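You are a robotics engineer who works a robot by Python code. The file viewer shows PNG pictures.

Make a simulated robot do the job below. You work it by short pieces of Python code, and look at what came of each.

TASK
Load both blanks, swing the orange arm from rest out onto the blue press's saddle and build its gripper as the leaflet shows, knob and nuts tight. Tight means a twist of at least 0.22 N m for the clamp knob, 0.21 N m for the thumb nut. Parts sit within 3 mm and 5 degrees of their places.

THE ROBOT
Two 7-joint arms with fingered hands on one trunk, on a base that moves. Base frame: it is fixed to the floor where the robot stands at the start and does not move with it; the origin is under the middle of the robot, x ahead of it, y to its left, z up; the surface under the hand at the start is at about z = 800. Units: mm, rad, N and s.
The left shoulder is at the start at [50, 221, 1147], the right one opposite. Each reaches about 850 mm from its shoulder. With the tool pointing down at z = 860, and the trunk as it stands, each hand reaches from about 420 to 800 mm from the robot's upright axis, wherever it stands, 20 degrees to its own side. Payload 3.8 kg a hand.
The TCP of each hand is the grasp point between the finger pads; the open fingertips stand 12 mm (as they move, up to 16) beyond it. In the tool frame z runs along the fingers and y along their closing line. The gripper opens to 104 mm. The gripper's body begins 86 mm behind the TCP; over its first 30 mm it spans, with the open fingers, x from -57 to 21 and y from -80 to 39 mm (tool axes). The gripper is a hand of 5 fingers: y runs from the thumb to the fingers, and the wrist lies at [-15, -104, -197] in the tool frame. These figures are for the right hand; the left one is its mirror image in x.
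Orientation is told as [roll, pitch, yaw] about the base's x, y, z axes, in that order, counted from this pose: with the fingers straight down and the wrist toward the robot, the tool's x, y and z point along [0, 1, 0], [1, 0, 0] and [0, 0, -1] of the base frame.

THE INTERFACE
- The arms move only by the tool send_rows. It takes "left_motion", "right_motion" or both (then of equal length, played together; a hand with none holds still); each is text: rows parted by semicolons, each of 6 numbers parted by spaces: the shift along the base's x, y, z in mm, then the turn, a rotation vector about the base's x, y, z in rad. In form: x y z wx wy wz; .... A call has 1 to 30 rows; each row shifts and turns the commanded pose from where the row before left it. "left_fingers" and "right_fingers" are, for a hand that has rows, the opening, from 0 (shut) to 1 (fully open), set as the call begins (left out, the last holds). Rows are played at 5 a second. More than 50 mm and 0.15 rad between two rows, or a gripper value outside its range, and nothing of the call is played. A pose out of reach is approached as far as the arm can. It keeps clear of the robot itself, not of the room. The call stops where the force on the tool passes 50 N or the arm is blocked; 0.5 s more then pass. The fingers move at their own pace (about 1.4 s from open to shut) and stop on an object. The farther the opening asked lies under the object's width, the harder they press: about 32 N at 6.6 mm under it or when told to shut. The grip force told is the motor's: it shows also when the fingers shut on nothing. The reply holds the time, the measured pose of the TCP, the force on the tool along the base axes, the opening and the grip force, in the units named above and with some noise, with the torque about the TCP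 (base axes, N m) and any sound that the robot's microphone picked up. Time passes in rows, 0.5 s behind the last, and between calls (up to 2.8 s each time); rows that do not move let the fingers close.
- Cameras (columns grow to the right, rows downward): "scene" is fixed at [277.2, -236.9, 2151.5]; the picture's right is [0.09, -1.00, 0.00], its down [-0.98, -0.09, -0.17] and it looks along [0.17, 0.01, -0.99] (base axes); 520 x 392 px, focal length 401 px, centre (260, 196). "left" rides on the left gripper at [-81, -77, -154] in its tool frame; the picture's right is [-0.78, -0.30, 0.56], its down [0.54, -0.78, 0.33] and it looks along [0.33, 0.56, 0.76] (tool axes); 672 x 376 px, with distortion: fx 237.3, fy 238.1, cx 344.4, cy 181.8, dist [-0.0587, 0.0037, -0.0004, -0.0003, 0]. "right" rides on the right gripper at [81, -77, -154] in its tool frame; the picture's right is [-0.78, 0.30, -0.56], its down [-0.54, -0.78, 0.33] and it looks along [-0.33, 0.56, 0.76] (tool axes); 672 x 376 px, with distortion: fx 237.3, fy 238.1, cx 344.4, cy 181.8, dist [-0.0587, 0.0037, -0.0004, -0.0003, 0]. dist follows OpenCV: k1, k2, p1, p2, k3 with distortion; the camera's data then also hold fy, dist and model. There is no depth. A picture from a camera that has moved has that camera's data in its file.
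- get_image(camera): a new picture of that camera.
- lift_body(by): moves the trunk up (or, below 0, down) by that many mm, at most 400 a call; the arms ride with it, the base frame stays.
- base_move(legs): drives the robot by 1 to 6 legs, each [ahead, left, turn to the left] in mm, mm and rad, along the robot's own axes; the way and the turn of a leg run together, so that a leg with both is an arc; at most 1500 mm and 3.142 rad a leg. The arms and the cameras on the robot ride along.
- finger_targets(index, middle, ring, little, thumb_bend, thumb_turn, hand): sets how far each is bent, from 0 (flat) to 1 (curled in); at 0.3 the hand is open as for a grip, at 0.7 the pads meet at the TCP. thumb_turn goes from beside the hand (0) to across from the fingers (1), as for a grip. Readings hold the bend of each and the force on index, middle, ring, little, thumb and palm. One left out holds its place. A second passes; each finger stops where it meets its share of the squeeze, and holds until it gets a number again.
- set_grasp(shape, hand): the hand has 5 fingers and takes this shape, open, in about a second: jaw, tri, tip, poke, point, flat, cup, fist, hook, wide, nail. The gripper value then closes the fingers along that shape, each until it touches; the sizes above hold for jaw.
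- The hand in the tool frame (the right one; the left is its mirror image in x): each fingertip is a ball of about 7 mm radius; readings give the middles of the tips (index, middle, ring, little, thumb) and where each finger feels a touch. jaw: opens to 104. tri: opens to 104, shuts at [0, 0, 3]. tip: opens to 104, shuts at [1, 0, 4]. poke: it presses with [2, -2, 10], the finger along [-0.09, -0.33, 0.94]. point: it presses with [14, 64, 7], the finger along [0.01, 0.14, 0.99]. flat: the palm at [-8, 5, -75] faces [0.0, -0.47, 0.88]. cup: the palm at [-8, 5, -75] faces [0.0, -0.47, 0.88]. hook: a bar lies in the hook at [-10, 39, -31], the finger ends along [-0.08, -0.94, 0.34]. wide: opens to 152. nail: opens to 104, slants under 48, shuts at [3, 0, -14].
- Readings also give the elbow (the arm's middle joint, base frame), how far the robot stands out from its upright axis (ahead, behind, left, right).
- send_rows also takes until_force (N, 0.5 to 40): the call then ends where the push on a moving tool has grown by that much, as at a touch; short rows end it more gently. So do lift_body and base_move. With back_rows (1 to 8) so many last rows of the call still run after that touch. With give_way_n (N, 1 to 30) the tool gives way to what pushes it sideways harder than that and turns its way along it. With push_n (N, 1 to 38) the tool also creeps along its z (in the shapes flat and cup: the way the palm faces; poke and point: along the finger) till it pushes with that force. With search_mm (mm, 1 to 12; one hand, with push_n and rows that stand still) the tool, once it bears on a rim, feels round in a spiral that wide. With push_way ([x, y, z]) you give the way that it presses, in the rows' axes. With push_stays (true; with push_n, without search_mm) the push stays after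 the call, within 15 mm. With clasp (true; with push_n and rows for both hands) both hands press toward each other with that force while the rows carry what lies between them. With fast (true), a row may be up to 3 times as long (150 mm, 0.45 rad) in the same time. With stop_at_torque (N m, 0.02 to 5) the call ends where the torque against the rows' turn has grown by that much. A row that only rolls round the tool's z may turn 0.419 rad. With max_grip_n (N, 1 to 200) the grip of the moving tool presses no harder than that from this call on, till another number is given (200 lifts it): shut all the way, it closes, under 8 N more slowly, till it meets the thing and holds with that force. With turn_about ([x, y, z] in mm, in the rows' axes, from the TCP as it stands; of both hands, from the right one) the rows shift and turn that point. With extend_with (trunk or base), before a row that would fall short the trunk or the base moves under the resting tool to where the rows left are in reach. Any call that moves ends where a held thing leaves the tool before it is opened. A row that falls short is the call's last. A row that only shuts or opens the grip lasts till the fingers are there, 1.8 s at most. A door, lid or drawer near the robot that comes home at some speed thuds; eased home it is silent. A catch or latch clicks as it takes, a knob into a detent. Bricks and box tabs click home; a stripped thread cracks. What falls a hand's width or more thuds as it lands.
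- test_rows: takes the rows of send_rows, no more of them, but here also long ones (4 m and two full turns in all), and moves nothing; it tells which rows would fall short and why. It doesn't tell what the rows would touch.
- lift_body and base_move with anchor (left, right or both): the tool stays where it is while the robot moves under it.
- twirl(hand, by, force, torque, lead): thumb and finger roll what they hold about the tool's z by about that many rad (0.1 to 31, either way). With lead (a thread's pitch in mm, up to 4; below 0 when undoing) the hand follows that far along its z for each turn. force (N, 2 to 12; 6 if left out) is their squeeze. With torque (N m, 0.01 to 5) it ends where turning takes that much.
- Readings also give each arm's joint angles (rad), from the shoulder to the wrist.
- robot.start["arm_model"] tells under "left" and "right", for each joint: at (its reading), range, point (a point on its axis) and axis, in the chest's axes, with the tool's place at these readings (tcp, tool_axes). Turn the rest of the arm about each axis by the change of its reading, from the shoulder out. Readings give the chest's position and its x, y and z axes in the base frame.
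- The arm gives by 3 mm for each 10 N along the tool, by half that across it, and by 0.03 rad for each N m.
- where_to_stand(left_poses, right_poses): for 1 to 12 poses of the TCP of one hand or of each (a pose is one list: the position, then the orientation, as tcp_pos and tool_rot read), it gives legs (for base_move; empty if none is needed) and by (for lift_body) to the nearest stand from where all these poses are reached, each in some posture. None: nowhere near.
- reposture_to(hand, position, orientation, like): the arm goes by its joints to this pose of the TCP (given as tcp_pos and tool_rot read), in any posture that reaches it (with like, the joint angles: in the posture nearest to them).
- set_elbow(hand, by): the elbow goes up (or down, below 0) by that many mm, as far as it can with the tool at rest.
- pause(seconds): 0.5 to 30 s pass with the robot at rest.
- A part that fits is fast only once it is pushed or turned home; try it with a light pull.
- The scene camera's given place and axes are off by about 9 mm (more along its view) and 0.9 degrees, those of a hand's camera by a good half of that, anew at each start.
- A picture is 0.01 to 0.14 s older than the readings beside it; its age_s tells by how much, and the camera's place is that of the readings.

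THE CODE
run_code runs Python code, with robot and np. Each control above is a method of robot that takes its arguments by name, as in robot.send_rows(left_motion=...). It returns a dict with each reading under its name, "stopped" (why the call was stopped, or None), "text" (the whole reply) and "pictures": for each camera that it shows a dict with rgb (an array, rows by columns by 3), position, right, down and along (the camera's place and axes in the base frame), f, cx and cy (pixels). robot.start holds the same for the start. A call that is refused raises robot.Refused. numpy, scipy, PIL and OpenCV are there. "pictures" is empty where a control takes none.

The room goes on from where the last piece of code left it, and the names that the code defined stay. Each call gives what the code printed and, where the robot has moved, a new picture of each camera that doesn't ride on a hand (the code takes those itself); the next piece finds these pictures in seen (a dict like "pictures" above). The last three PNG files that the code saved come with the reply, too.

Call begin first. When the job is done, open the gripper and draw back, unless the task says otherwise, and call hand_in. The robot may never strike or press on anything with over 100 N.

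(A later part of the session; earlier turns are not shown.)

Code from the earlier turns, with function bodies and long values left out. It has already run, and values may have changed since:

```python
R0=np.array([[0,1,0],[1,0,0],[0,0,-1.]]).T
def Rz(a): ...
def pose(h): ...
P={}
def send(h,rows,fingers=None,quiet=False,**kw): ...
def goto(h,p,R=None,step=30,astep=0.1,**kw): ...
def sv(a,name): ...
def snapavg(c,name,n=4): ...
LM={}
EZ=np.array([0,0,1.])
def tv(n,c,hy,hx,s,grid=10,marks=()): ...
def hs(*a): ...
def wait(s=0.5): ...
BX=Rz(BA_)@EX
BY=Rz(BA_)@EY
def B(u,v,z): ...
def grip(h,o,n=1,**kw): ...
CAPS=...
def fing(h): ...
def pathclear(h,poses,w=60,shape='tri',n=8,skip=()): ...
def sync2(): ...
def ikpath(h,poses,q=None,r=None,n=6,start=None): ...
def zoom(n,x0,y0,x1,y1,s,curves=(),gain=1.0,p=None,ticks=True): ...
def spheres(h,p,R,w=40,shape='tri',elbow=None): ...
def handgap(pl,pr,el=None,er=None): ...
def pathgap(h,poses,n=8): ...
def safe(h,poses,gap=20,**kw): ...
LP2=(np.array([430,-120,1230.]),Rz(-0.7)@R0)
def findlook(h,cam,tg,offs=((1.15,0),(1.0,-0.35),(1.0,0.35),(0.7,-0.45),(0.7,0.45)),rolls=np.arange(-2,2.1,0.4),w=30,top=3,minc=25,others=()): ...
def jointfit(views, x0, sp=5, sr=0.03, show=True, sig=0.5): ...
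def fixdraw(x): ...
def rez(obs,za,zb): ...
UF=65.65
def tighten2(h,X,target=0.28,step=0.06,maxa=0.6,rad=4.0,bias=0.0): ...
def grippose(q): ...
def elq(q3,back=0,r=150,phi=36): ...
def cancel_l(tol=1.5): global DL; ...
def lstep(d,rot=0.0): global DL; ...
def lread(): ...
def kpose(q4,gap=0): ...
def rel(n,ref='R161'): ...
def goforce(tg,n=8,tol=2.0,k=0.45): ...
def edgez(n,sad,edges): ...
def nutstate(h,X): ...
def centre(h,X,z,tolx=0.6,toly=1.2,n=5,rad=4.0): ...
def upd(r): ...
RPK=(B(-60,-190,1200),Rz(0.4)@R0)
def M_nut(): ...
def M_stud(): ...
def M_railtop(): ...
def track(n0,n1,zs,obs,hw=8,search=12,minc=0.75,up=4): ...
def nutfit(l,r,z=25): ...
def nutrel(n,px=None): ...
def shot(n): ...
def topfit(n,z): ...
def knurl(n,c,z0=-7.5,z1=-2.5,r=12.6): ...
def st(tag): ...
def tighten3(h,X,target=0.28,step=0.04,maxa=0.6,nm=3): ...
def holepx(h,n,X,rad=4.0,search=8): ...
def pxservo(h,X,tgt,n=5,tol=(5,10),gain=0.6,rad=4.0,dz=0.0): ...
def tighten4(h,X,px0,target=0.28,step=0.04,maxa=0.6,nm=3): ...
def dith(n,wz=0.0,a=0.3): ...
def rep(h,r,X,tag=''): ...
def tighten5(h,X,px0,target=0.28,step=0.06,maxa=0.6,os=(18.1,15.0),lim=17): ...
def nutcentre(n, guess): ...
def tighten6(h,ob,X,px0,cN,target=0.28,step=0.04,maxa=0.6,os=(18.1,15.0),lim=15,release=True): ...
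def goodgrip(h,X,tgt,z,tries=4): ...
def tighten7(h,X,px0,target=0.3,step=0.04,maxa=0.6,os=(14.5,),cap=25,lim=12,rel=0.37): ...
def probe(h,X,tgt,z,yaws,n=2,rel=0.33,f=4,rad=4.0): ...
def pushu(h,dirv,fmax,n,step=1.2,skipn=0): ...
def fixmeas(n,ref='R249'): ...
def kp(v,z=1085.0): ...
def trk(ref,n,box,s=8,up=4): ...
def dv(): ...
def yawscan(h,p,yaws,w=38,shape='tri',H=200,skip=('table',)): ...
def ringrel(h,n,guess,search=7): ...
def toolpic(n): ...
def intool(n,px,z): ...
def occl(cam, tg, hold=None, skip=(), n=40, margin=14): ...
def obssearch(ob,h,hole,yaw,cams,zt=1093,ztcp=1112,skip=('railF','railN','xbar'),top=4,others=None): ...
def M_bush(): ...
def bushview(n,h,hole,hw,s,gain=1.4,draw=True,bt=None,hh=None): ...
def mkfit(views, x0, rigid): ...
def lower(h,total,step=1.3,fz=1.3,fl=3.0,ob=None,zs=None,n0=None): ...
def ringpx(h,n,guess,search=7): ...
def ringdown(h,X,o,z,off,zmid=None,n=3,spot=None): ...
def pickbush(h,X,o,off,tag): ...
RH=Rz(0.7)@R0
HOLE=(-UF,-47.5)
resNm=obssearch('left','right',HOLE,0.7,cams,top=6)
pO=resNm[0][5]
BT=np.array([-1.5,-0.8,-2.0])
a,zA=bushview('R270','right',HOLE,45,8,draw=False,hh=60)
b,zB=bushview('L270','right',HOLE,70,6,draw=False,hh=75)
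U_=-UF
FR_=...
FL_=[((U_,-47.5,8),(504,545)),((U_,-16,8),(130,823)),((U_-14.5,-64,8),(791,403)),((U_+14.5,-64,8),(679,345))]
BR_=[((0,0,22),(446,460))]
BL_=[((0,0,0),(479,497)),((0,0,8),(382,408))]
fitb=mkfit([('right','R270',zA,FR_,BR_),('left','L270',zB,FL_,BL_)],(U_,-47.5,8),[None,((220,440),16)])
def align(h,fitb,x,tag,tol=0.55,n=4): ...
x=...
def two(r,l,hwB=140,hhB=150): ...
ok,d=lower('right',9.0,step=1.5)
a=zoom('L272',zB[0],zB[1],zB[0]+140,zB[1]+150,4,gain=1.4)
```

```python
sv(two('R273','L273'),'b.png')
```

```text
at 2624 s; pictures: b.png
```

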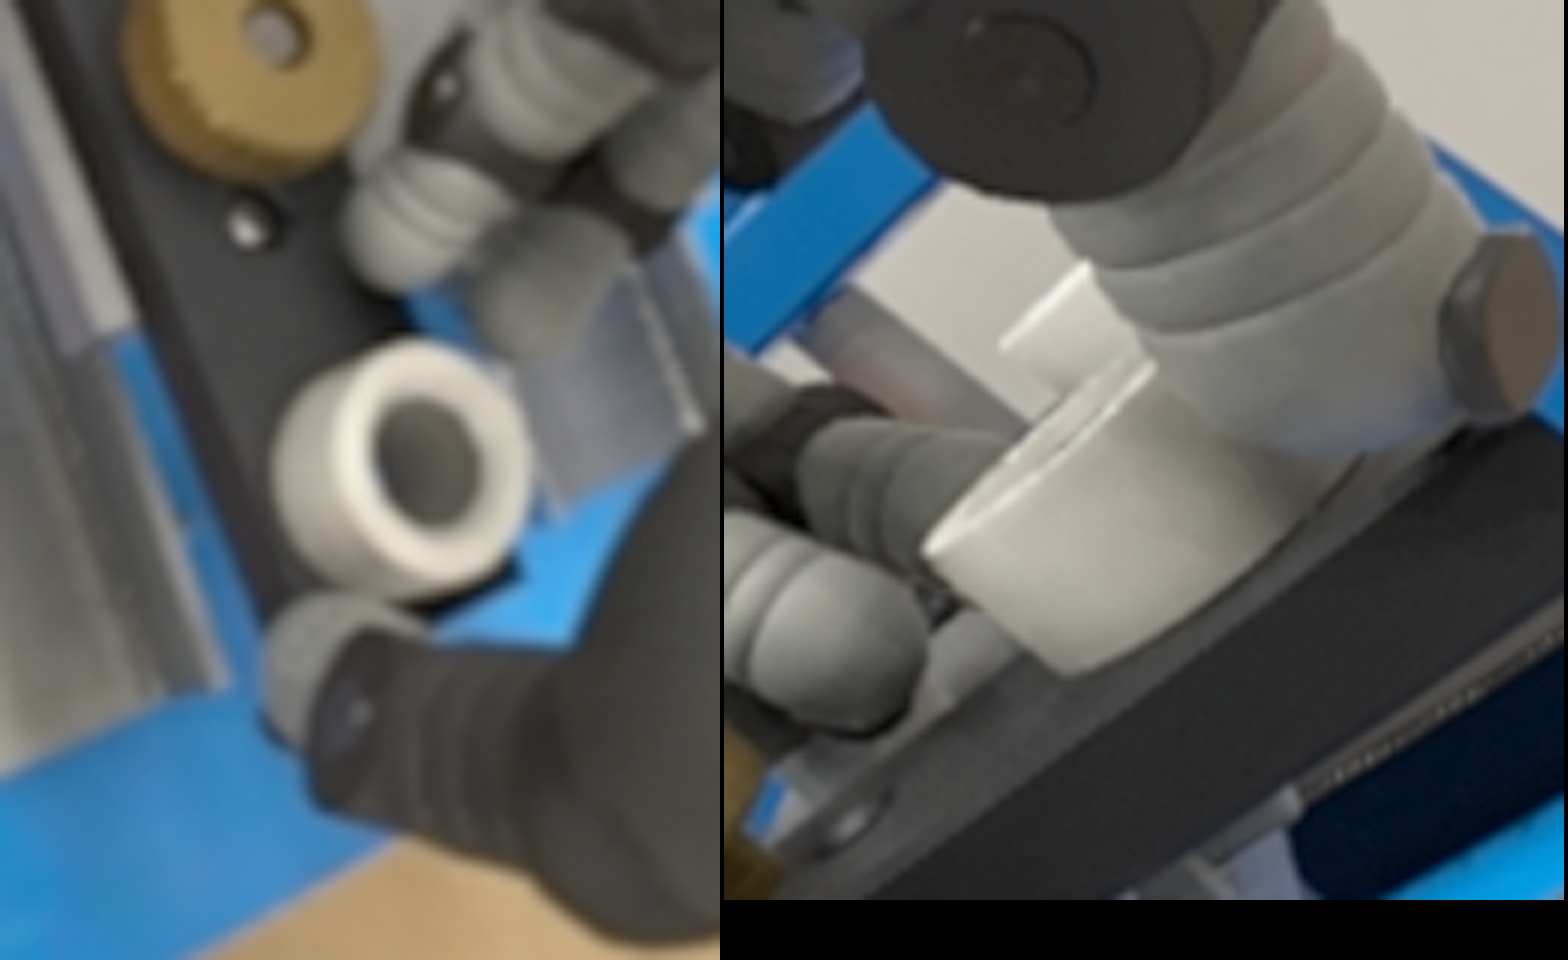

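```python
send('right',[np.r_[0,0,8,0,0,0]]*7,quiet=True,until_force=3)
CAPS['bushNm']=(np.array([-UF,-47.5,1090.]),np.array([-UF,-47.5,1091.]),13)
safe('right',[RPK],w=32,gap=30)
safe('left',[(pO[0]+np.array([-30,80,40]),pO[1]),LP2],w=44,shape='tip',gap=30)
upd(robot.set_grasp(shape='tri',hand='left')); grip('left',0.37,n=6)
LM['bushP']=np.array([277,-28,822.])
for nm,p,sk in (('parked',np.r_[277,-28,821],('table',)),('bushL',np.r_[LM['bushL'][:2],821],('table',))):
    print(nm); yawscan('left',p,np.arange(-1.2,0.7,0.3),skip=sk)
for nm,p in (('far+',B(UF,47.5,1101)),('near+',B(-UF,47.5,1101))):
    print(nm); yawscan('left',p,np.arange(-1.5,0.4,0.3),H=80,w=33,skip=('railF','railN'))
```

```text
hand gap (69, 'finger', 'finger')
right [ 433.5 -635.7 1199.8] elbow [50.2, -753.7, 1269.3] [(150, 'bushNm', 'finger'), (151, 'railN', 'finger')]
hand gap (185, 'cam', 'thumb')
left [ 422.9 -287.6 1206.9] elbow [171.2, -10.4, 1096.6] [(120, 'o_wr', 'thumb'), (122, 'railN', 'thumb')]
left [ 430.3 -119.6 1228.4] elbow [196.9, 116.6, 1184.5] [(66, 'o_el', 'finger'), (75, 'o_up', 'finger')]
parked
-1.2 margin 0.20 wrist-shoulder 417 (30, 'rack', 'finger') [(30, 'rack', 'finger'), (49, 'plg0', 'finger')]
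-0.9 margin 0.09 wrist-shoulder 396 (31, 'rack', 'finger') [(31, 'rack', 'finger'), (50, 'plg0', 'finger')]
-0.6 None
-0.3 None
0.0 None
0.3 None
0.6 None
bushL
-1.2 None
-0.9 None
-0.6 margin 0.31 wrist-shoulder 607 (151, 'plate', 'finger') [(151, 'plate', 'finger'), (183, 'o_tur', 'finger')]
-0.3 margin 0.31 wrist-shoulder 580 (157, 'plate', 'finger') [(157, 'plate', 'finger'), (187, 'o_tur', 'finger')]
0.0 margin 0.31 wrist-shoulder 555 (165, 'plate', 'finger') [(165, 'plate', 'finger'), (196, 'o_tur', 'finger')]
0.3 margin 0.30 wrist-shoulder 535 (176, 'plate', 'finger') [(176, 'plate', 'finger'), (199, 'o_tur', 'cam')]
0.6 margin 0.30 wrist-shoulder 522 (169, 'o_sh', 'cam') [(169, 'o_sh', 'cam'), (169, 'o_tur', 'cam')]
far+
-1.5 None
-1.2 None
-0.9 margin 0.19 wrist-shoulder 605 (6, 'nutF', 'finger') [(6, 'nutF', 'finger'), (13, 'stB', 'finger')]
-0.6 margin 0.21 wrist-shoulder 593 (15, 'nutF', 'finger') [(15, 'nutF', 'finger'), (22, 'xbar', 'finger')]
-0.3 margin 0.17 wrist-shoulder 592 (24, 'nutF', 'finger') [(24, 'nutF', 'finger'), (25, 'xbar', 'finger')]
0.0 margin 0.09 wrist-shoulder 602 (30, 'o_fl', 'thumb') [(30, 'o_fl', 'thumb'), (30, 'xbar', 'finger')]
0.3 None
near+
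-1.5 margin 0.26 wrist-shoulder 532 (-1, 'nutN', 'finger') [(-1, 'nutN', 'finger'), (6, 'stA', 'finger')]
-1.2 margin 0.25 wrist-shoulder 507 (-1, 'nutN', 'finger') [(-1, 'nutN', 'finger'), (6, 'stA', 'finger')]
-0.9 margin 0.25 wrist-shoulder 488 (6, 'nutN', 'finger') [(6, 'nutN', 'finger'), (13, 'stA', 'finger')]
-0.6 margin 0.24 wrist-shoulder 480 (15, 'nutN', 'finger') [(15, 'nutN', 'finger'), (22, 'xbar', 'finger')]
-0.3 margin 0.23 wrist-shoulder 483 (22, 'knob', 'finger') [(22, 'knob', 'finger'), (23, 'o_fl', 'finger')]
0.0 margin 0.12 wrist-shoulder 496 (21, 'o_fl', 'finger') [(21, 'o_fl', 'finger'), (26, 'o_pl0', 'finger')]
0.3 margin 0.02 wrist-shoulder 519 (22, 'o_fl', 'finger') [(22, 'o_fl', 'finger'), (26, 'o_pl0', 'finger')]
at 2637 s; pictures: scene
```

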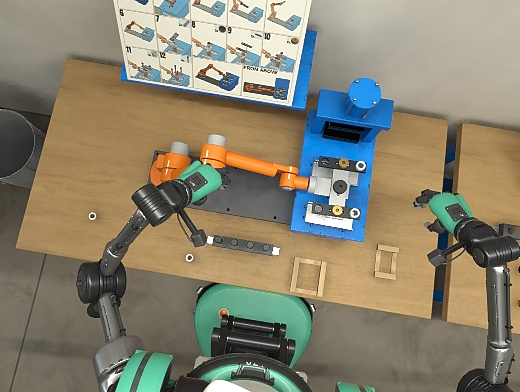

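```python
r=upd(robot.set_elbow(hand='left',by=140)); print(r['left_elbow'],r['left_joint angles'],r['stopped'],pose('left')[0])
RG=Rz(0.0)@R0; N=LM['bushL'].copy(); N[2]=822
safe('left',[(np.array([400,60,1220.]),Rz(-0.3)@R0),(np.r_[N[:2],1120],RG),(np.r_[N[:2],862],RG)],w=38)
X,o=ringpx('left','L274',N,9); fing('left')
sv(hs(tv('L274',X,25,25,10,marks=[(X[0],X[1],0,6.8)]),P['L274']['rgb']),'a.png')
```

```text
[156.9, 199.5, 1325.3] [1.515, 1.075, -1.194, 1.988, 1.506, -1.246, 0.269] None [ 430.2 -120.  1228.6]
hand gap (431, 'cam', 'cam')
left [ 400.7   60.7 1219.6] elbow [25.0, 256.4, 1334.5] [(136, 'o_el', 'finger'), (145, 'o_up', 'finger')]
left [ 379.4  314.7 1119.9] elbow [-45.7, 256.8, 1341.0] [(292, 'o_sh', 'finger'), (303, 'o_up', 'finger')]
left [379.8 315.6 862.6] elbow [50.9, 247.8, 1284.8] [(78, 'table', 'finger'), (175, 'plate', 'finger')]
L274 score 0.93 ring [379.35 315.37 822.  ] in tool [-0.9  -1.19 40.6 ] t [379.8 315.6 862.6]
left w 36.9 g 0.1 ff [0.0, 0.0, 0.0, 0.0, 0.1, 0.1] tips [[-7.8, 27.0, 3.8], [8.9, 27.1, 4.0], [0.1, -27.0, 3.7]] F [0.3, -0.4, 0.5] M [-0.03, 0.03, 0.01]
at 2646 s; pictures: scene, a.png
```

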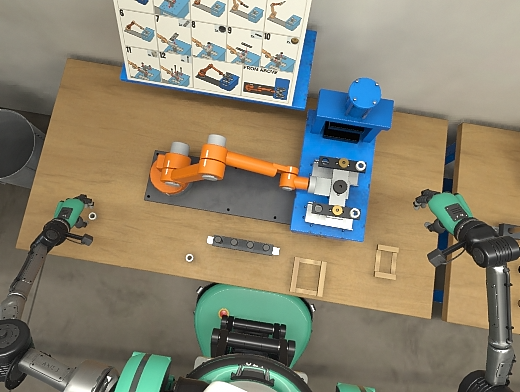

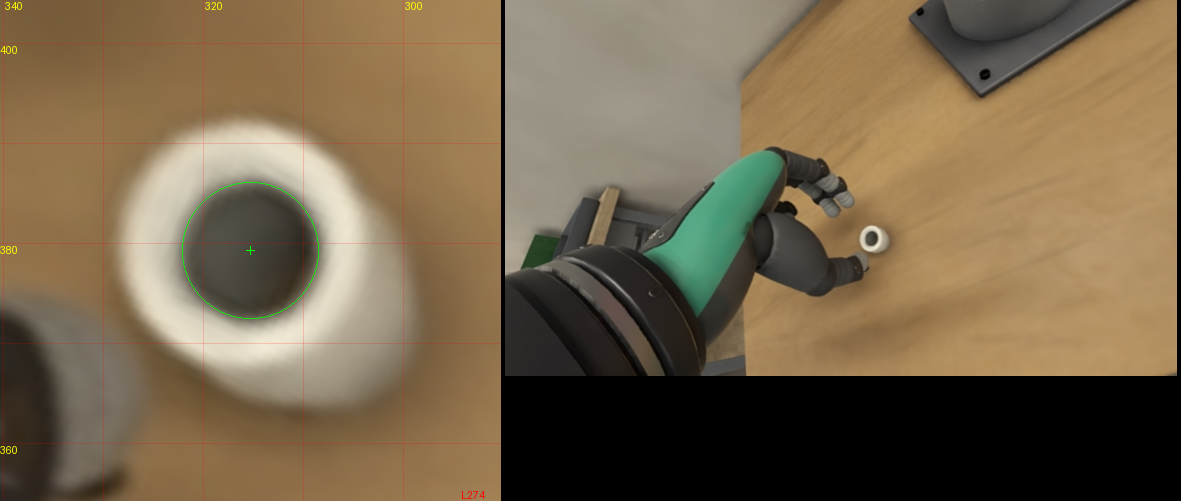

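```python
BT=pickbush('left',X,o,(0.2,-2.0),'L275')
```

```text
tmp score 0.89 ring [378.65 314.72 822.  ] in tool [ 1.04 -2.15 18.  ] t [381.6 314.8 840. ]
tmp score 0.86 ring [378.89 315.14 822.  ] in tool [-0.68 -1.67 -1.1 ] t [381.2 317.3 820.9]
left w 17.5 g 5.8 ff [3.2, 2.7, 0.0, 0.0, 5.7, 0.0] tips [[-8.4, 14.8, 4.0], [10.0, 15.9, 3.7], [-1.1, -19.2, 3.4]] F [-0.41, 0.17, -0.51] M [0.0, 0.01, 0.02] left_touch=[[-6.6, 9.8, 4.3], [5.5, 9.7, 4.2], None, None, [-0.1, -12.3, 3.0]]
left w 17.5 g 6.0 ff [3.2, 2.6, 0.0, 0.0, 5.7, 0.0] tips [[-8.4, 14.8, 4.0], [10.0, 15.9, 3.7], [-1.1, -19.2, 3.4]] F [-0.21, 0.25, 0.04] M [-0.03, 0.0, -0.01] left_touch=[[-6.3, 9.9, 4.3], [5.4, 10.1, 3.8], None, None, [0.2, -13.1, 3.2]]
L275c score 0.74 ring [379.45 314.45 846.7 ] in tool [-0.55 -0.61 -1.1 ] t [380.1 316.9 845.6]
at 2657 s; pictures: scene, a.png
```

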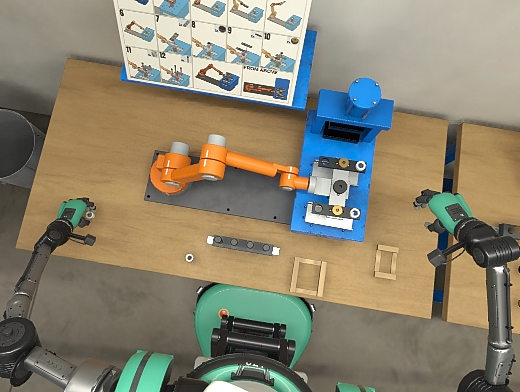

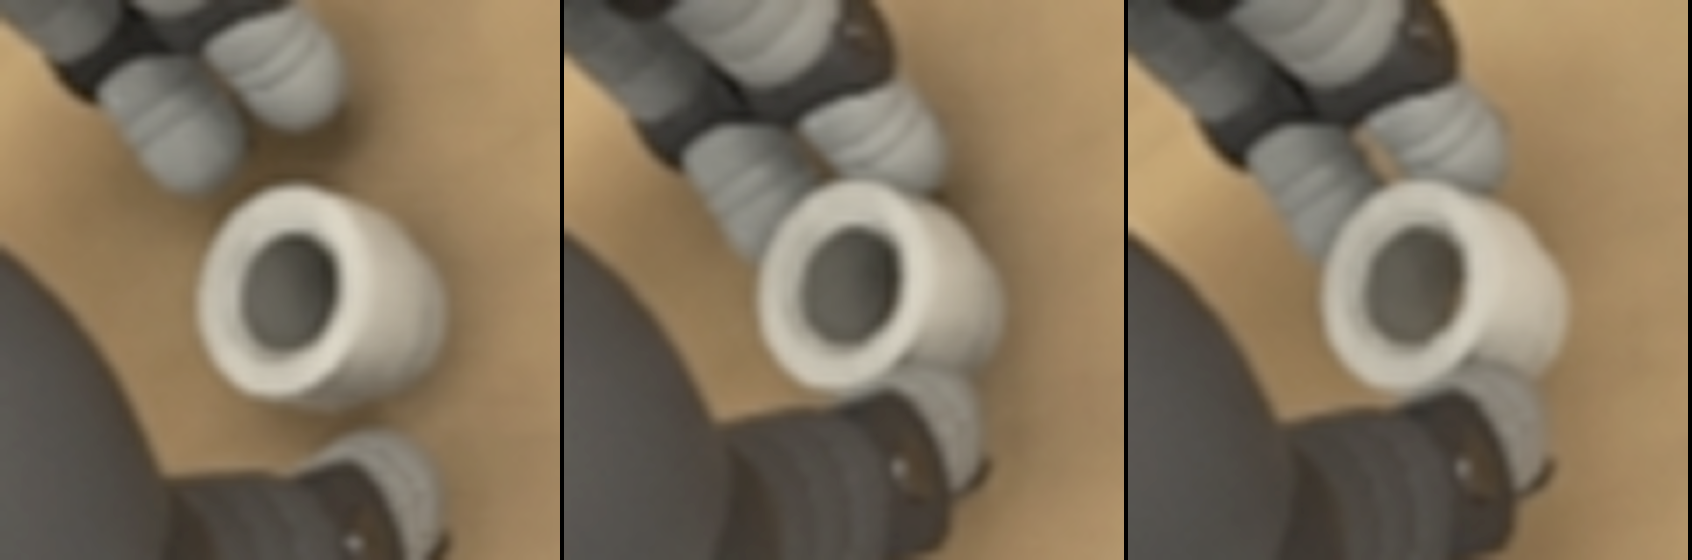

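```python
RH=Rz(-0.5)@R0; HOLE=(UF,47.5); t,R=pose('left')
path=[(np.r_[t[:2],1100],RG),(np.array([350,50,1200.]),Rz(-0.3)@R0),(B(-130,180,1200),RH),(B(-30,60,1190),RH),(B(HOLE[0],HOLE[1]+1,1150),RH)]
print(ikpath('left',path)[2],pathclear('left',path,w=22))
safe('left',path,w=22)
cams=[(u,v,z) for (u,v) in[(-130,30),(-130,0),(-150,40),(-110,10),(10,-100),(30,-110),(-20,-90),(110,-90)] for z in(1125,1145)]
resFp=obssearch('right','left',HOLE,-0.5,cams,top=8)
```

```text
0.16568337496661556 [(61, 'table', 'finger'), (154, 'o_el', 'finger'), (81, 'o_el', 'finger'), (86, 'knob', 'finger'), (51, 'cyl', 'finger')]
hand gap (127, 'cam', 'cam')
left [ 378.1  315.4 1097.6] elbow [-38.1, 252.9, 1368.3] [(284, 'o_sh', 'finger'), (295, 'o_up', 'finger')]
left [ 350.9   50.2 1199.5] elbow [-33.5, 250.6, 1368.0] [(153, 'o_el', 'finger'), (160, 'o_up', 'finger')]
left [ 388.2 -261.7 1200. ] elbow [244.7, 90.6, 1254.0] [(132, 'o_el', 'knuckle'), (136, 'o_wr', 'finger')]
left [ 480.7 -387.5 1190.5] elbow [276.1, -39.4, 1279.9] [(86, 'knob', 'finger'), (97, 'o_stud', 'finger')]
left [ 574.2 -404.9 1150.9] elbow [269.8, -103.4, 1297.4] [(52, 'cyl', 'finger'), (52, 'nutF', 'finger')]
(187, (-110, 10, 1145), (19.2, 'knob'), (39, 'nutN', 'cam'), 81) [  36.89 -109.41 1125.79] [-0.26 -0.9  -0.07]
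(199, (-130, 30, 1125), (22.8, 'o_fl'), (44, 'bushNm', 'thumb'), 35) [  12.96  -84.46 1176.64] [-0.68 -1.26  0.32]
(203, (-130, 30, 1145), (21.8, 'thumb'), (37, 'bushNm', 'wrist'), 49) [  26.96  -75.2  1167.41] [ 0.4  -1.27 -0.57]
(204, (-130, 0, 1125), (11.8, 'nutN'), (42, 'nutN', 'cam'), 68) [  27.43 -101.47 1158.58] [-0.21 -1.27  0.  ]
(208, (-130, 0, 1145), (16.5, 'knob'), (52, 'bushNm', 'thumb'), 57) [  32.8   -98.48 1143.5 ] [-0.66 -0.73  0.38]
(218, (-150, 40, 1125), (20.7, 'o_fl'), (29, 'o_fore', 'finger'), 51) [ -11.8   166.9  1156.68] [-1.57  0.53  1.64]
(222, (-150, 40, 1145), (21.6, 'thumb'), (38, 'bushNm', 'thumb'), 40) [   1.76  -70.38 1176.5 ] [ 0.28 -1.32 -0.5 ]
at 2670 s; pictures: scene
```

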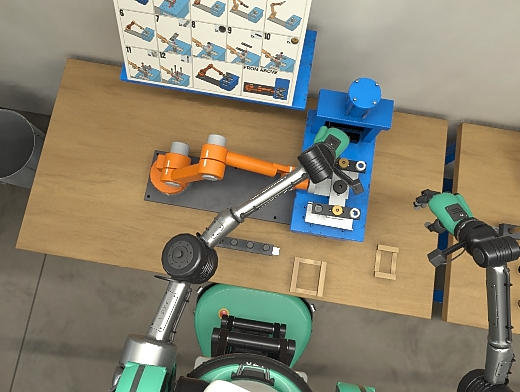

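```python
pO=resFp[0][5]
safe('right',[(pO[0]+np.array([-10,-50,45]),pO[1]),pO],w=32,gap=30)
goto('left',B(HOLE[0],HOLE[1]+1.5,1088.5+22+6)-RH@BT,RH,step=6,until_force=3,quiet=True); wait(0.6); fing('left')
snapavg('right','R276',4); snapavg('left','L276',4)
a,zA=bushview('L276','left',HOLE,50,8,draw=False,hh=60); b,zB=bushview('R276','left',HOLE,50,8,draw=False,hh=55)
sv(hs(a,b),'a.png'); sv(hs(bushview('L276','left',HOLE,50,8,hh=60)[0],bushview('R276','left',HOLE,50,8,hh=55)[0]),'b.png')
```

```text
hand gap (104, 'cam', 'cam')
right [ 526.9 -610.9 1170.3] elbow [30.7, -719.2, 1166.2] [(81, 'bushNm', 'cam'), (82, 'nutN', 'cam')]
right [ 537.  -559.8 1126.2] elbow [44.9, -682.5, 1126.5] [(40, 'nutN', 'cam'), (43, 'bushNm', 'thumb')]
left w 17.2 g 5.8 ff [2.9, 2.5, 0.0, 0.0, 5.1, 0.1] tips [[-9.2, 13.7, 3.6], [9.2, 15.4, 4.1], [-0.5, -18.5, 3.1]] F [-0.36, -0.19, 0.24] M [0.0, 0.02, -0.02] left_touch=[[-6.5, 10.0, 3.8], [7.1, 10.2, 4.5], None, None, [0.1, -12.9, 2.3]]
L276 zoom (np.int64(301), np.int64(174), 8)
R276 zoom (np.int64(88), np.int64(51), 8)
L276 zoom (np.int64(301), np.int64(174), 8)
R276 zoom (np.int64(88), np.int64(51), 8)
at 2677 s; pictures: scene, a.png, b.png
```

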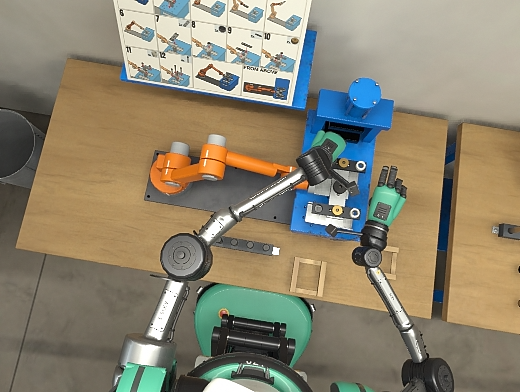

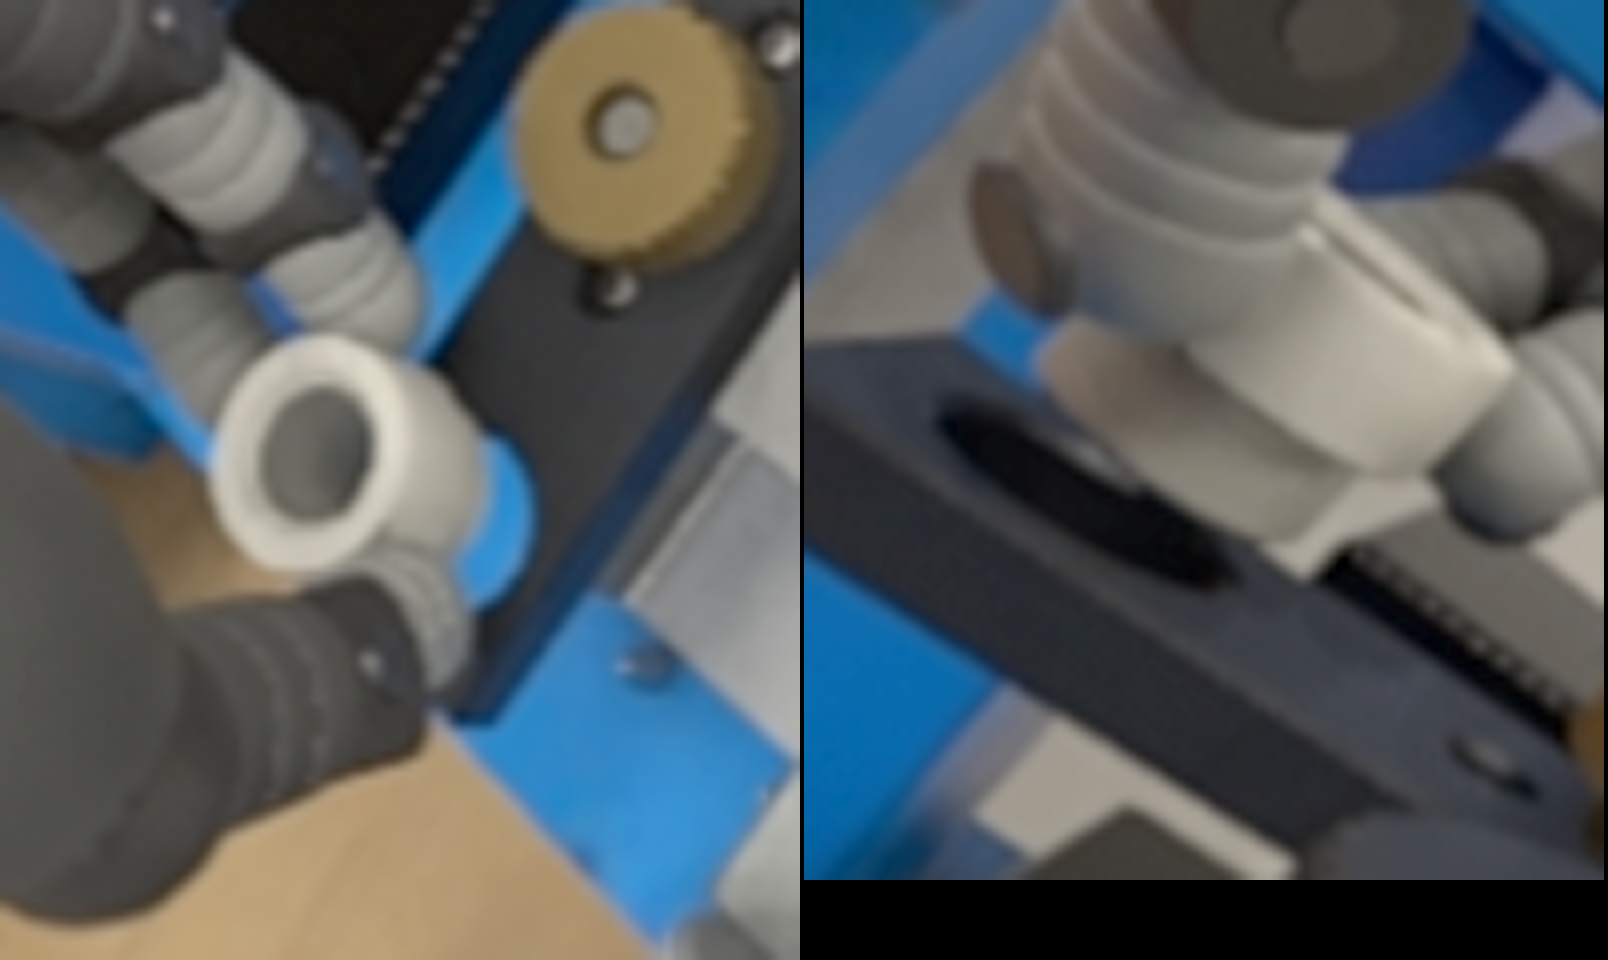

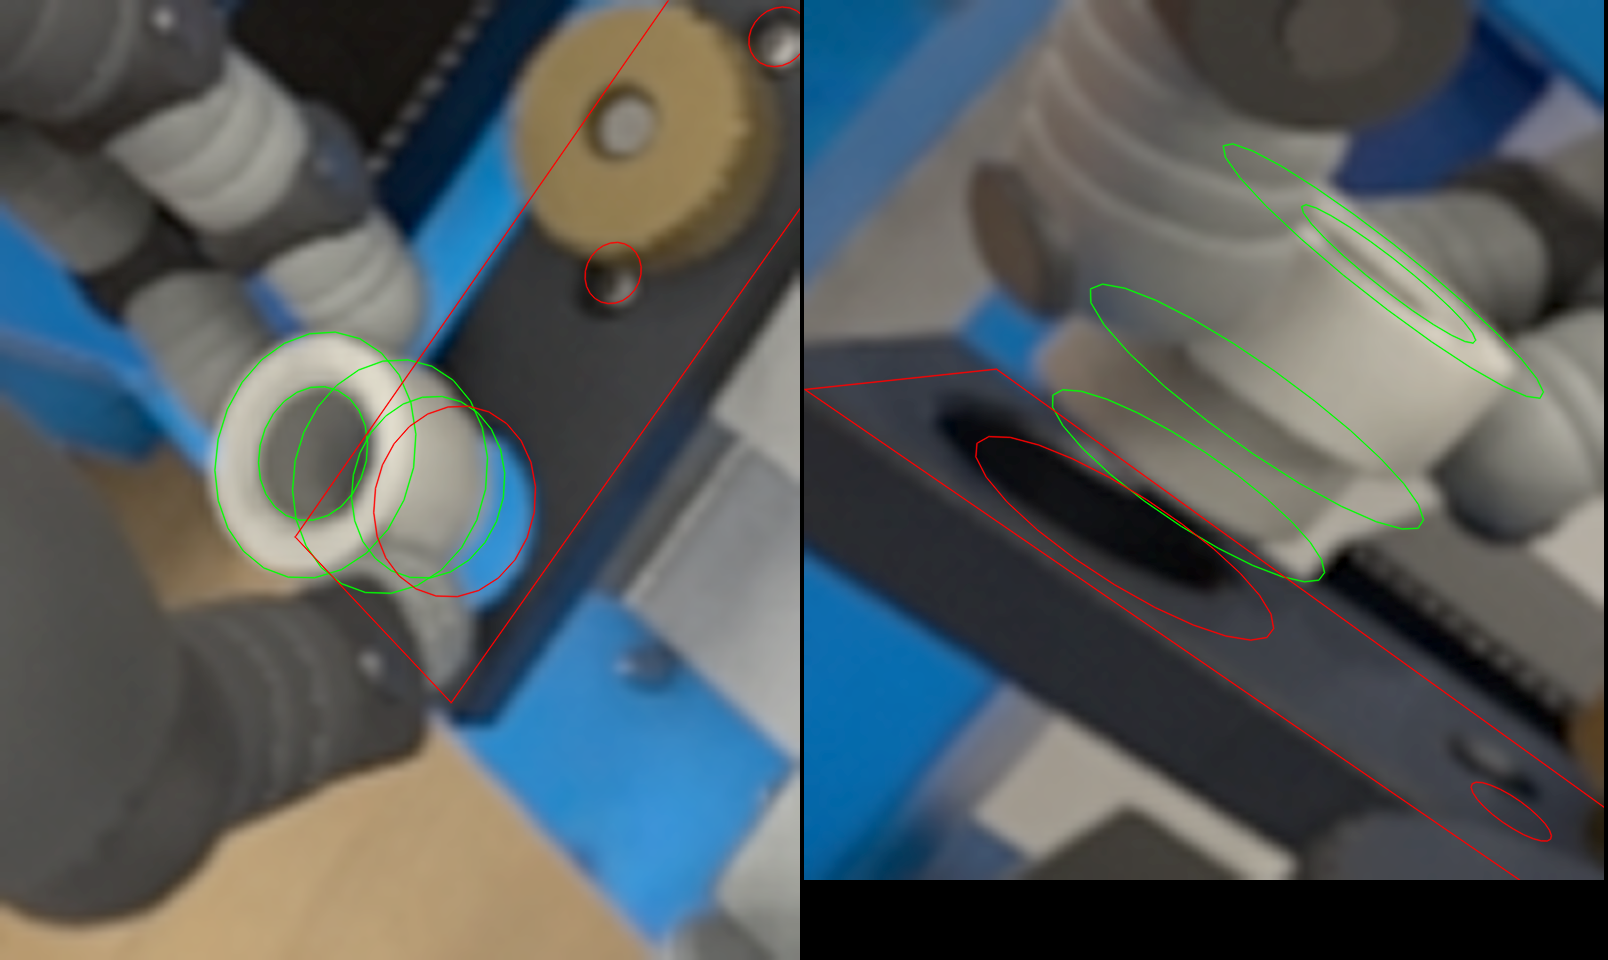

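```python
U_=UF
FL_=[((U_,0,24.5),(622,120)),((U_,16,8),(610,288)),((U_,-16,8),(778,45)),((U_-14.5,64,0),(493,722))]
FR_=[((U_,47.5,8),(284,492)),((U_,16,8),(690,766)),((U_+14.5,64,8),(154,336)),(((U_-14.5,60,8),(U_-14.5,10,8)),(296,598))]
BL_=[((0,0,22),(317,453))]; BR_=[((0,0,0),(366,453)),((0,0,22),(566,262))]
fitb=mkfit([('left','L276',zA,FL_,BL_),('right','R276',zB,FR_,BR_)],(U_,47.5,8),[None,((570,330),14)])
x=fitb('277',show=True)
if np.abs(x[:2]).max()<5: x=align('left',fitb,x,'277')
def two(a,b,wa=100,ha=120,wb=100,hb=110): return hs(zoom(a,zA[0],zA[1],zA[0]+wa,zA[1]+ha,zA[2],gain=1.4),zoom(b,zB[0],zB[1],min(zB[0]+wb,672),min(zB[1]+hb,376),zB[2],gain=1.4))
sv(two('L277','R277'),'a.png')
```

```text
part at [67.19 45.94 13.27] offset [ 1.54 -1.56  5.27] +- [0.84 0.3  0.38] rot mrad [ 30.5 -10.   -0. ] +- [12.55 18.88 20.  ] 
 cam shifts [array([ 0.76, -1.11, -0.58]), array([-0.07, -2.88, -0.58])] res [ 0.6  0.3  0.2 -0.4 -0.2  0.3 -0.6  0.  -0.  -0.3  0.7  1.  -1.5  1.2  0.  -0.9  1.3 -0.2  1.   0.1 -1. ]
offset [ 1.54 -1.56  5.27] tilt [ 30. -10.] pts [4, 4]
offset [ 0.54 -0.28  5.98] tilt [ 30. -15.] pts [4, 4]
at 2678 s; pictures: scene, a.png
```

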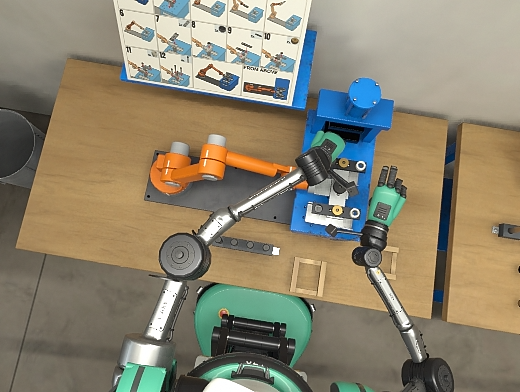

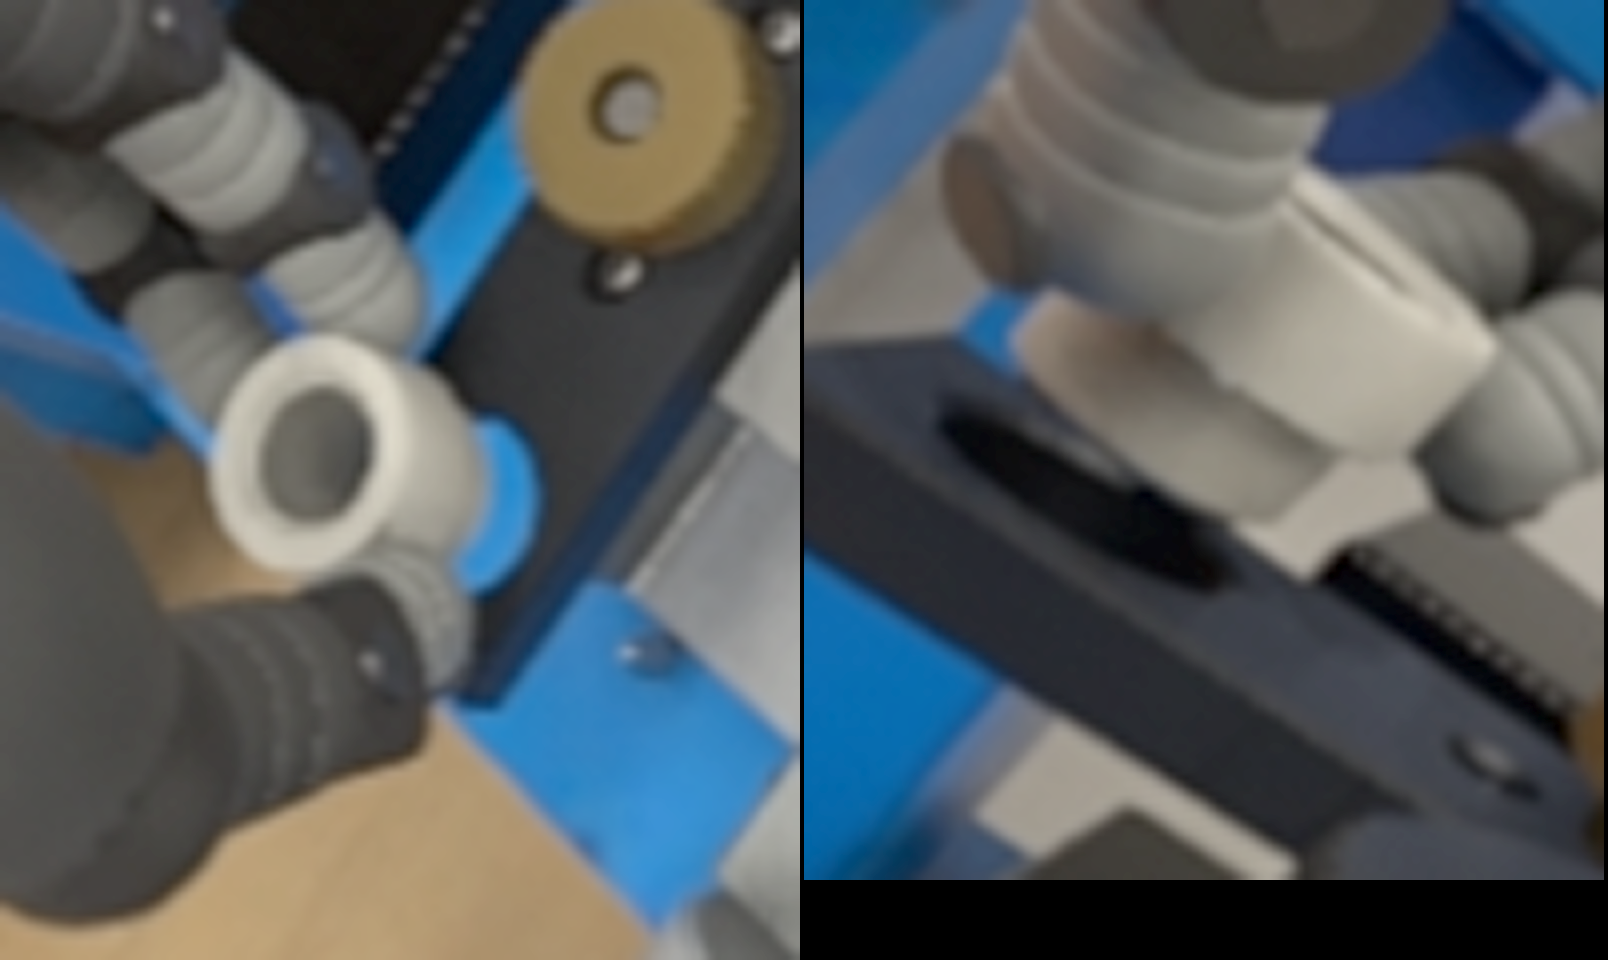

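```python
send('left',[np.r_[-(BX*x[0]+BY*x[1])*0.4-EZ*1.7,0,0,0]]*2,quiet=True); wait(0.6); x=fitb('278'); x=align('left',fitb,x,'278',tol=0.65,n=2)
if np.abs(x[:2]).max()<0.9:
    ok,d=lower('left',x[2]+6.0,step=1.5)
    if ok or d>x[2]+3.5:
        grip('left',0.22,n=3); grip('left',0.32,n=3); fing('left')
snapavg('right','R279',3); snapavg('left','L279',3)
sv(two('L279','R279'),'a.png')
```

```text
offset [-0.71  1.59  3.75] tilt [44. -5.] pts [4, 3]
offset [-0.06  1.68  3.83] tilt [49. -0.] pts [4, 3]
offset [0.04 0.78 3.58] tilt [52.  3.] pts [4, 3]
down 1.5 [  64.57   47.36 1110.5 ] F [-0.11  0.09 -0.12] w 16.6
down 3.0 [  65.89   47.14 1109.6 ] F [0.05 0.23 1.47] w 15.9
at 2684 s; pictures: scene, a.png
```

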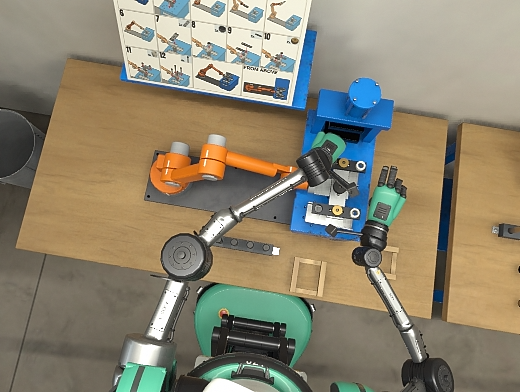

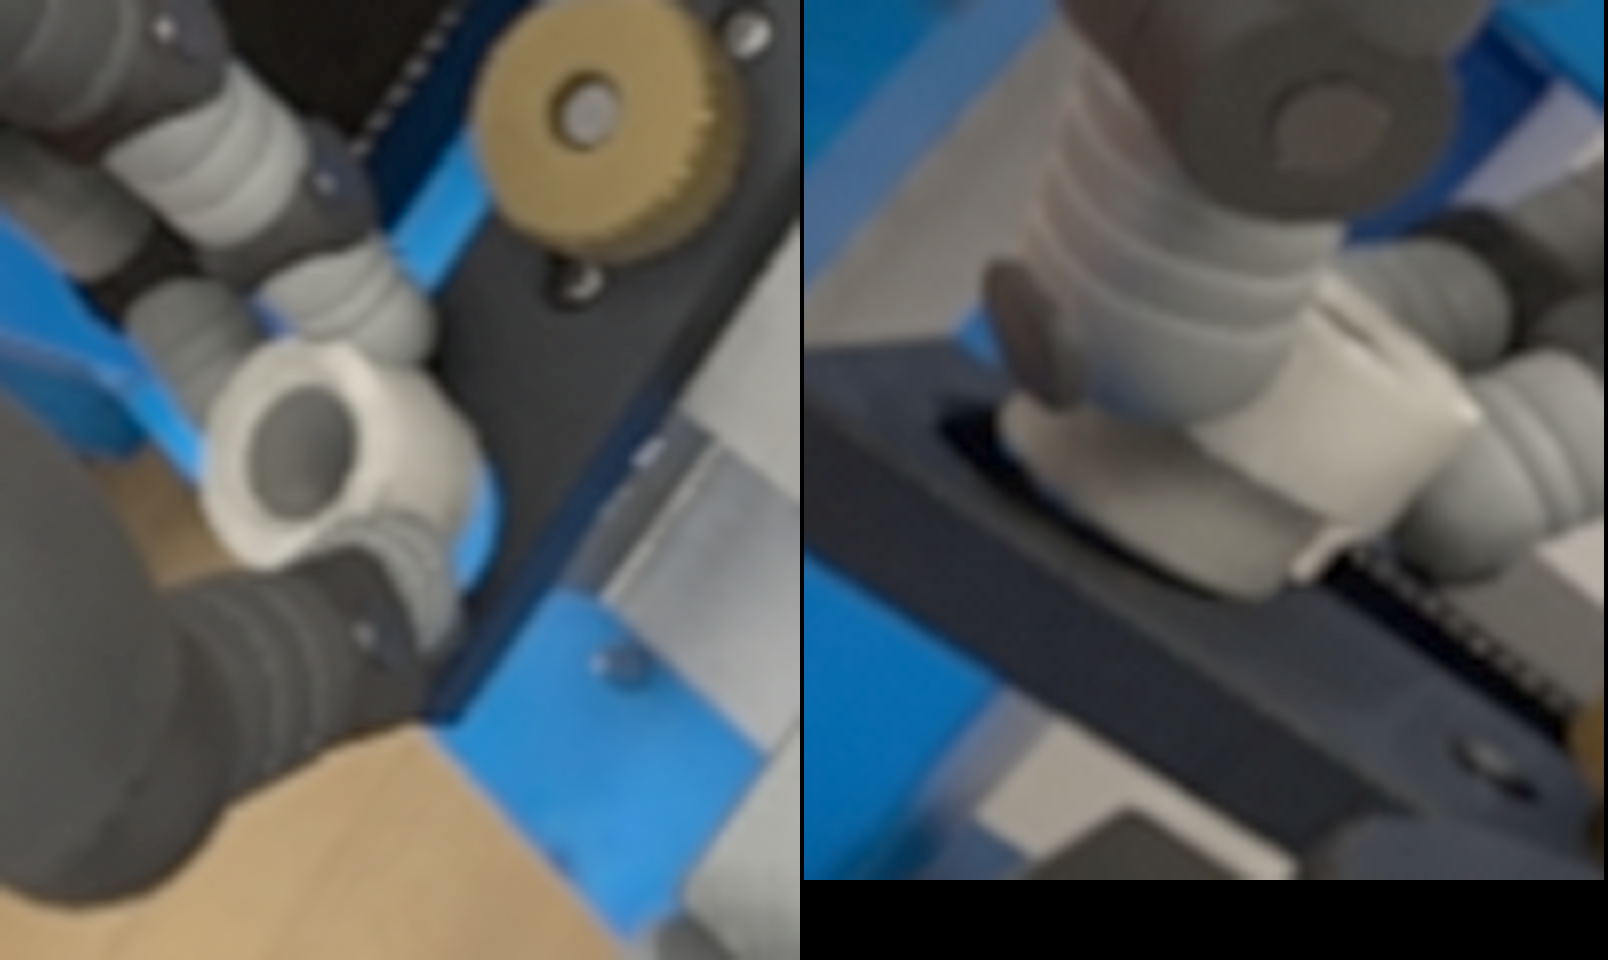

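```python
send('left',[np.r_[BY*0.7+EZ*1.5,0,0,0]]*2,quiet=True); wait(0.6); fing('left')
snapavg('right','R280',4); snapavg('left','L280',4)
sv(two('L280','R280'),'a.png')
```

```text
left w 16.0 g 5.5 ff [2.1, 3.0, 0.0, 0.0, 4.0, 0.0] tips [[-8.4, 11.6, 4.4], [8.3, 14.2, 2.7], [0.0, -14.7, 2.1]] F [0.39, 0.18, -0.24] M [-0.02, -0.01, -0.02] left_touch=[[-7.0, 9.8, 4.1], [7.5, 11.0, 2.8], None, None, [1.3, -11.2, 2.3]]
at 2685 s; pictures: scene, a.png
```

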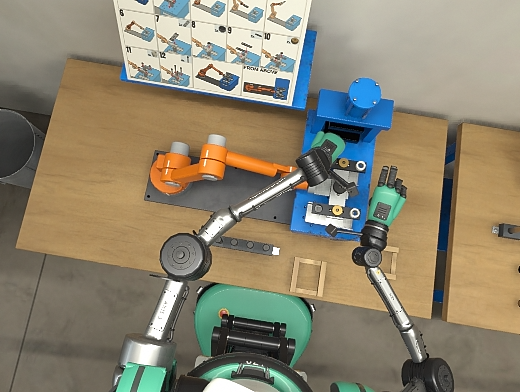

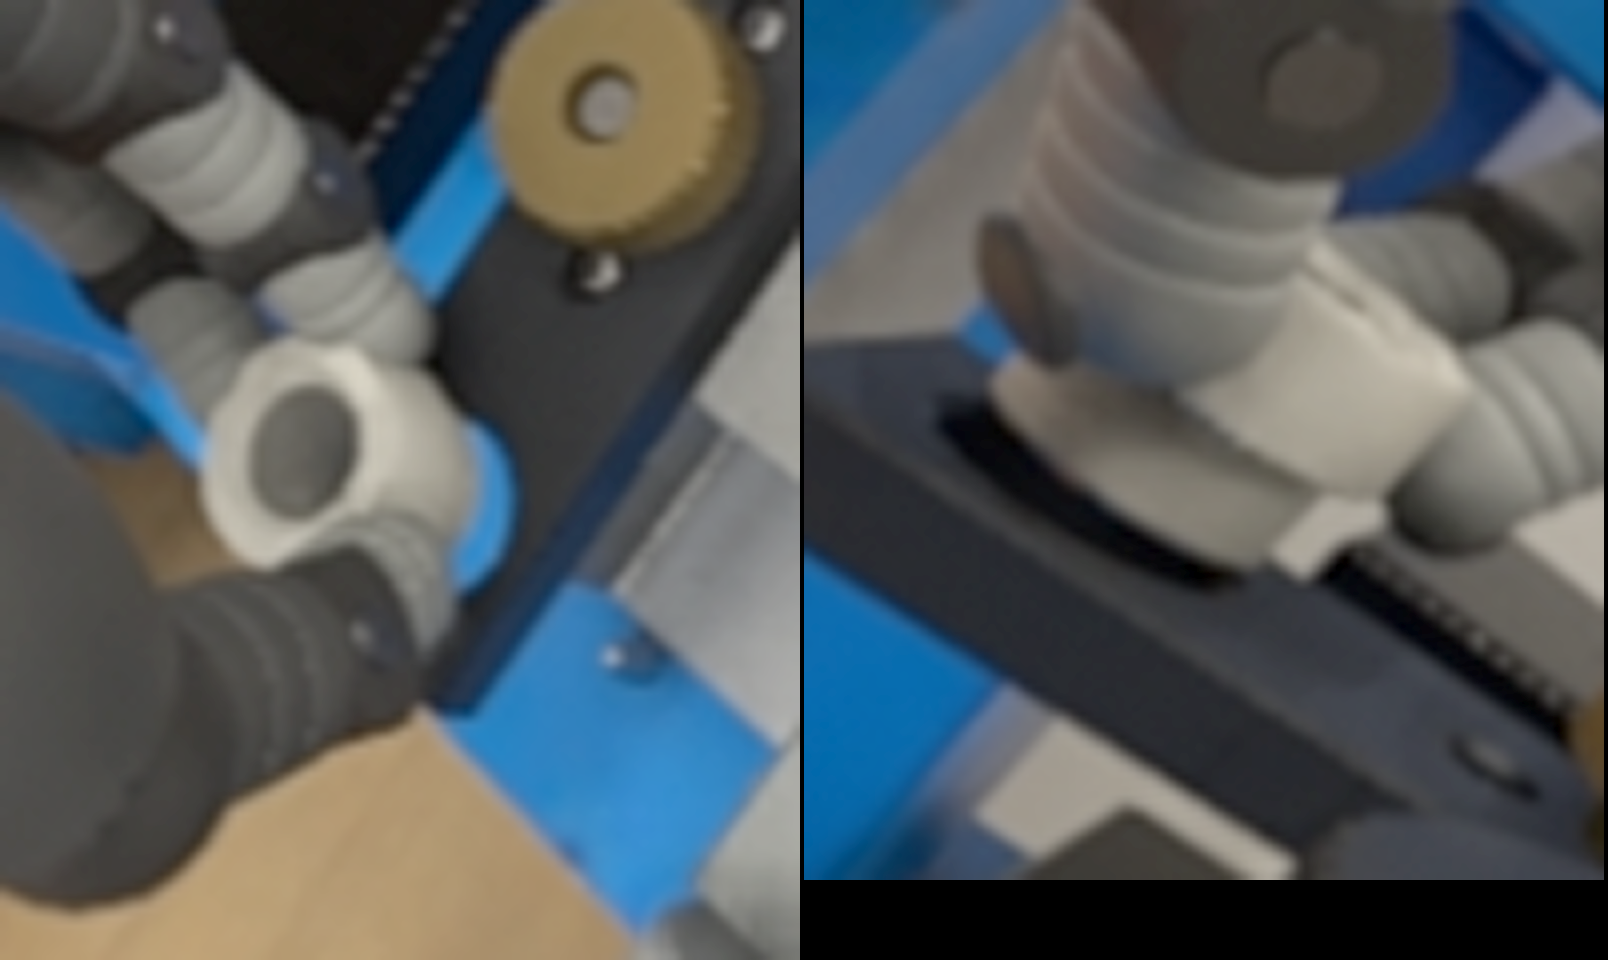

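```python
def mkfit(views,x0,rigid):
    # rigid[i]: None (own camera: track every point) or (part patch px, half width, background patch px) for the still camera
    def fit(tag,show=False):
        V=[]
        for (c,ref,zs,fo,po),rg in zip(views,rigid):
            n=c[0].upper()+tag; snapavg(c,n,4)
            if rg is None:
                f=track(ref,n,zs,fo,hw=7,search=10,minc=0.8); pp=track(ref,n,zs,po,hw=7,search=5,minc=0.6)
            else:
                b_=track(ref,n,zs,[(0,rg[2])],hw=8,search=5,minc=0.7); db=np.array(b_[0][1])-rg[2]; f=[(a,tuple(np.array(b)+db)) for a,b in fo]
                c_=track(ref,n,zs,[(0,rg[0])],hw=rg[1],search=14,minc=0.5); dd=np.array(c_[0][1])-rg[0]; pp=[(a,tuple(np.array(b)+dd)) for a,b in po]
            V.append((n,zs,f,pp))
        x=jointfit(V,x0,sr=0.02,show=show); print('offset',x[:3],'tilt',(x[3:5]*1000).round(),'pts',[len(v[2]) for v in V],db,dd,track.sc); return x
    return fit
FL_=[((U_,0,24.5),(601,103)),((U_,16,8),(597,272)),((U_,-16,8),(762,26)),((U_-14.5,64,0),(472,714))]
BL_=[((0,0,22),(304,452))]; BR_=[((0,0,0),(322,477)),((0,0,22),(521,272))]
fitb=mkfit([('left','L280',zA,FL_,BL_),('right','R280',zB,FR_,BR_)],(U_,47.5,8),[None,((560,330),16,(690,766))])
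x=fitb('281',show=True)
x=align('left',fitb,x,'281',tol=0.55,n=3)
sv(two('L281','R281'),'a.png')
```

```text
part at [67.14 47.06 10.15] offset [ 1.49 -0.44  2.15] +- [0.84 0.3  0.38] rot mrad [16.37 -3.15 -0.  ] +- [12.52 18.81 20.  ] 
 cam shifts [array([ 1.38, -1.53, -1.7 ]), array([ 0.59, -3.07, -0.86])] res [ 0.9  0.1 -0.4 -0.3 -0.2  0.4 -0.3 -0.3 -0.1 -0.   0.7  0.9 -1.4  1.2 -0.1 -0.9  1.3 -0.   0.4  0.  -0.4]
offset [ 1.49 -0.44  2.15] tilt [16. -3.] pts [4, 4] [0. 0.] [0. 0.] [1.0]
offset [0.81 0.45 2.69] tilt [17. -5.] pts [4, 4] [0. 0.] [-10. -14.] [0.97]
offset [ 0.13 -0.18  2.57] tilt [17. -6.] pts [4, 4] [0. 0.] [-6. -6.] [0.99]
at 2687 s; pictures: scene, a.png
```

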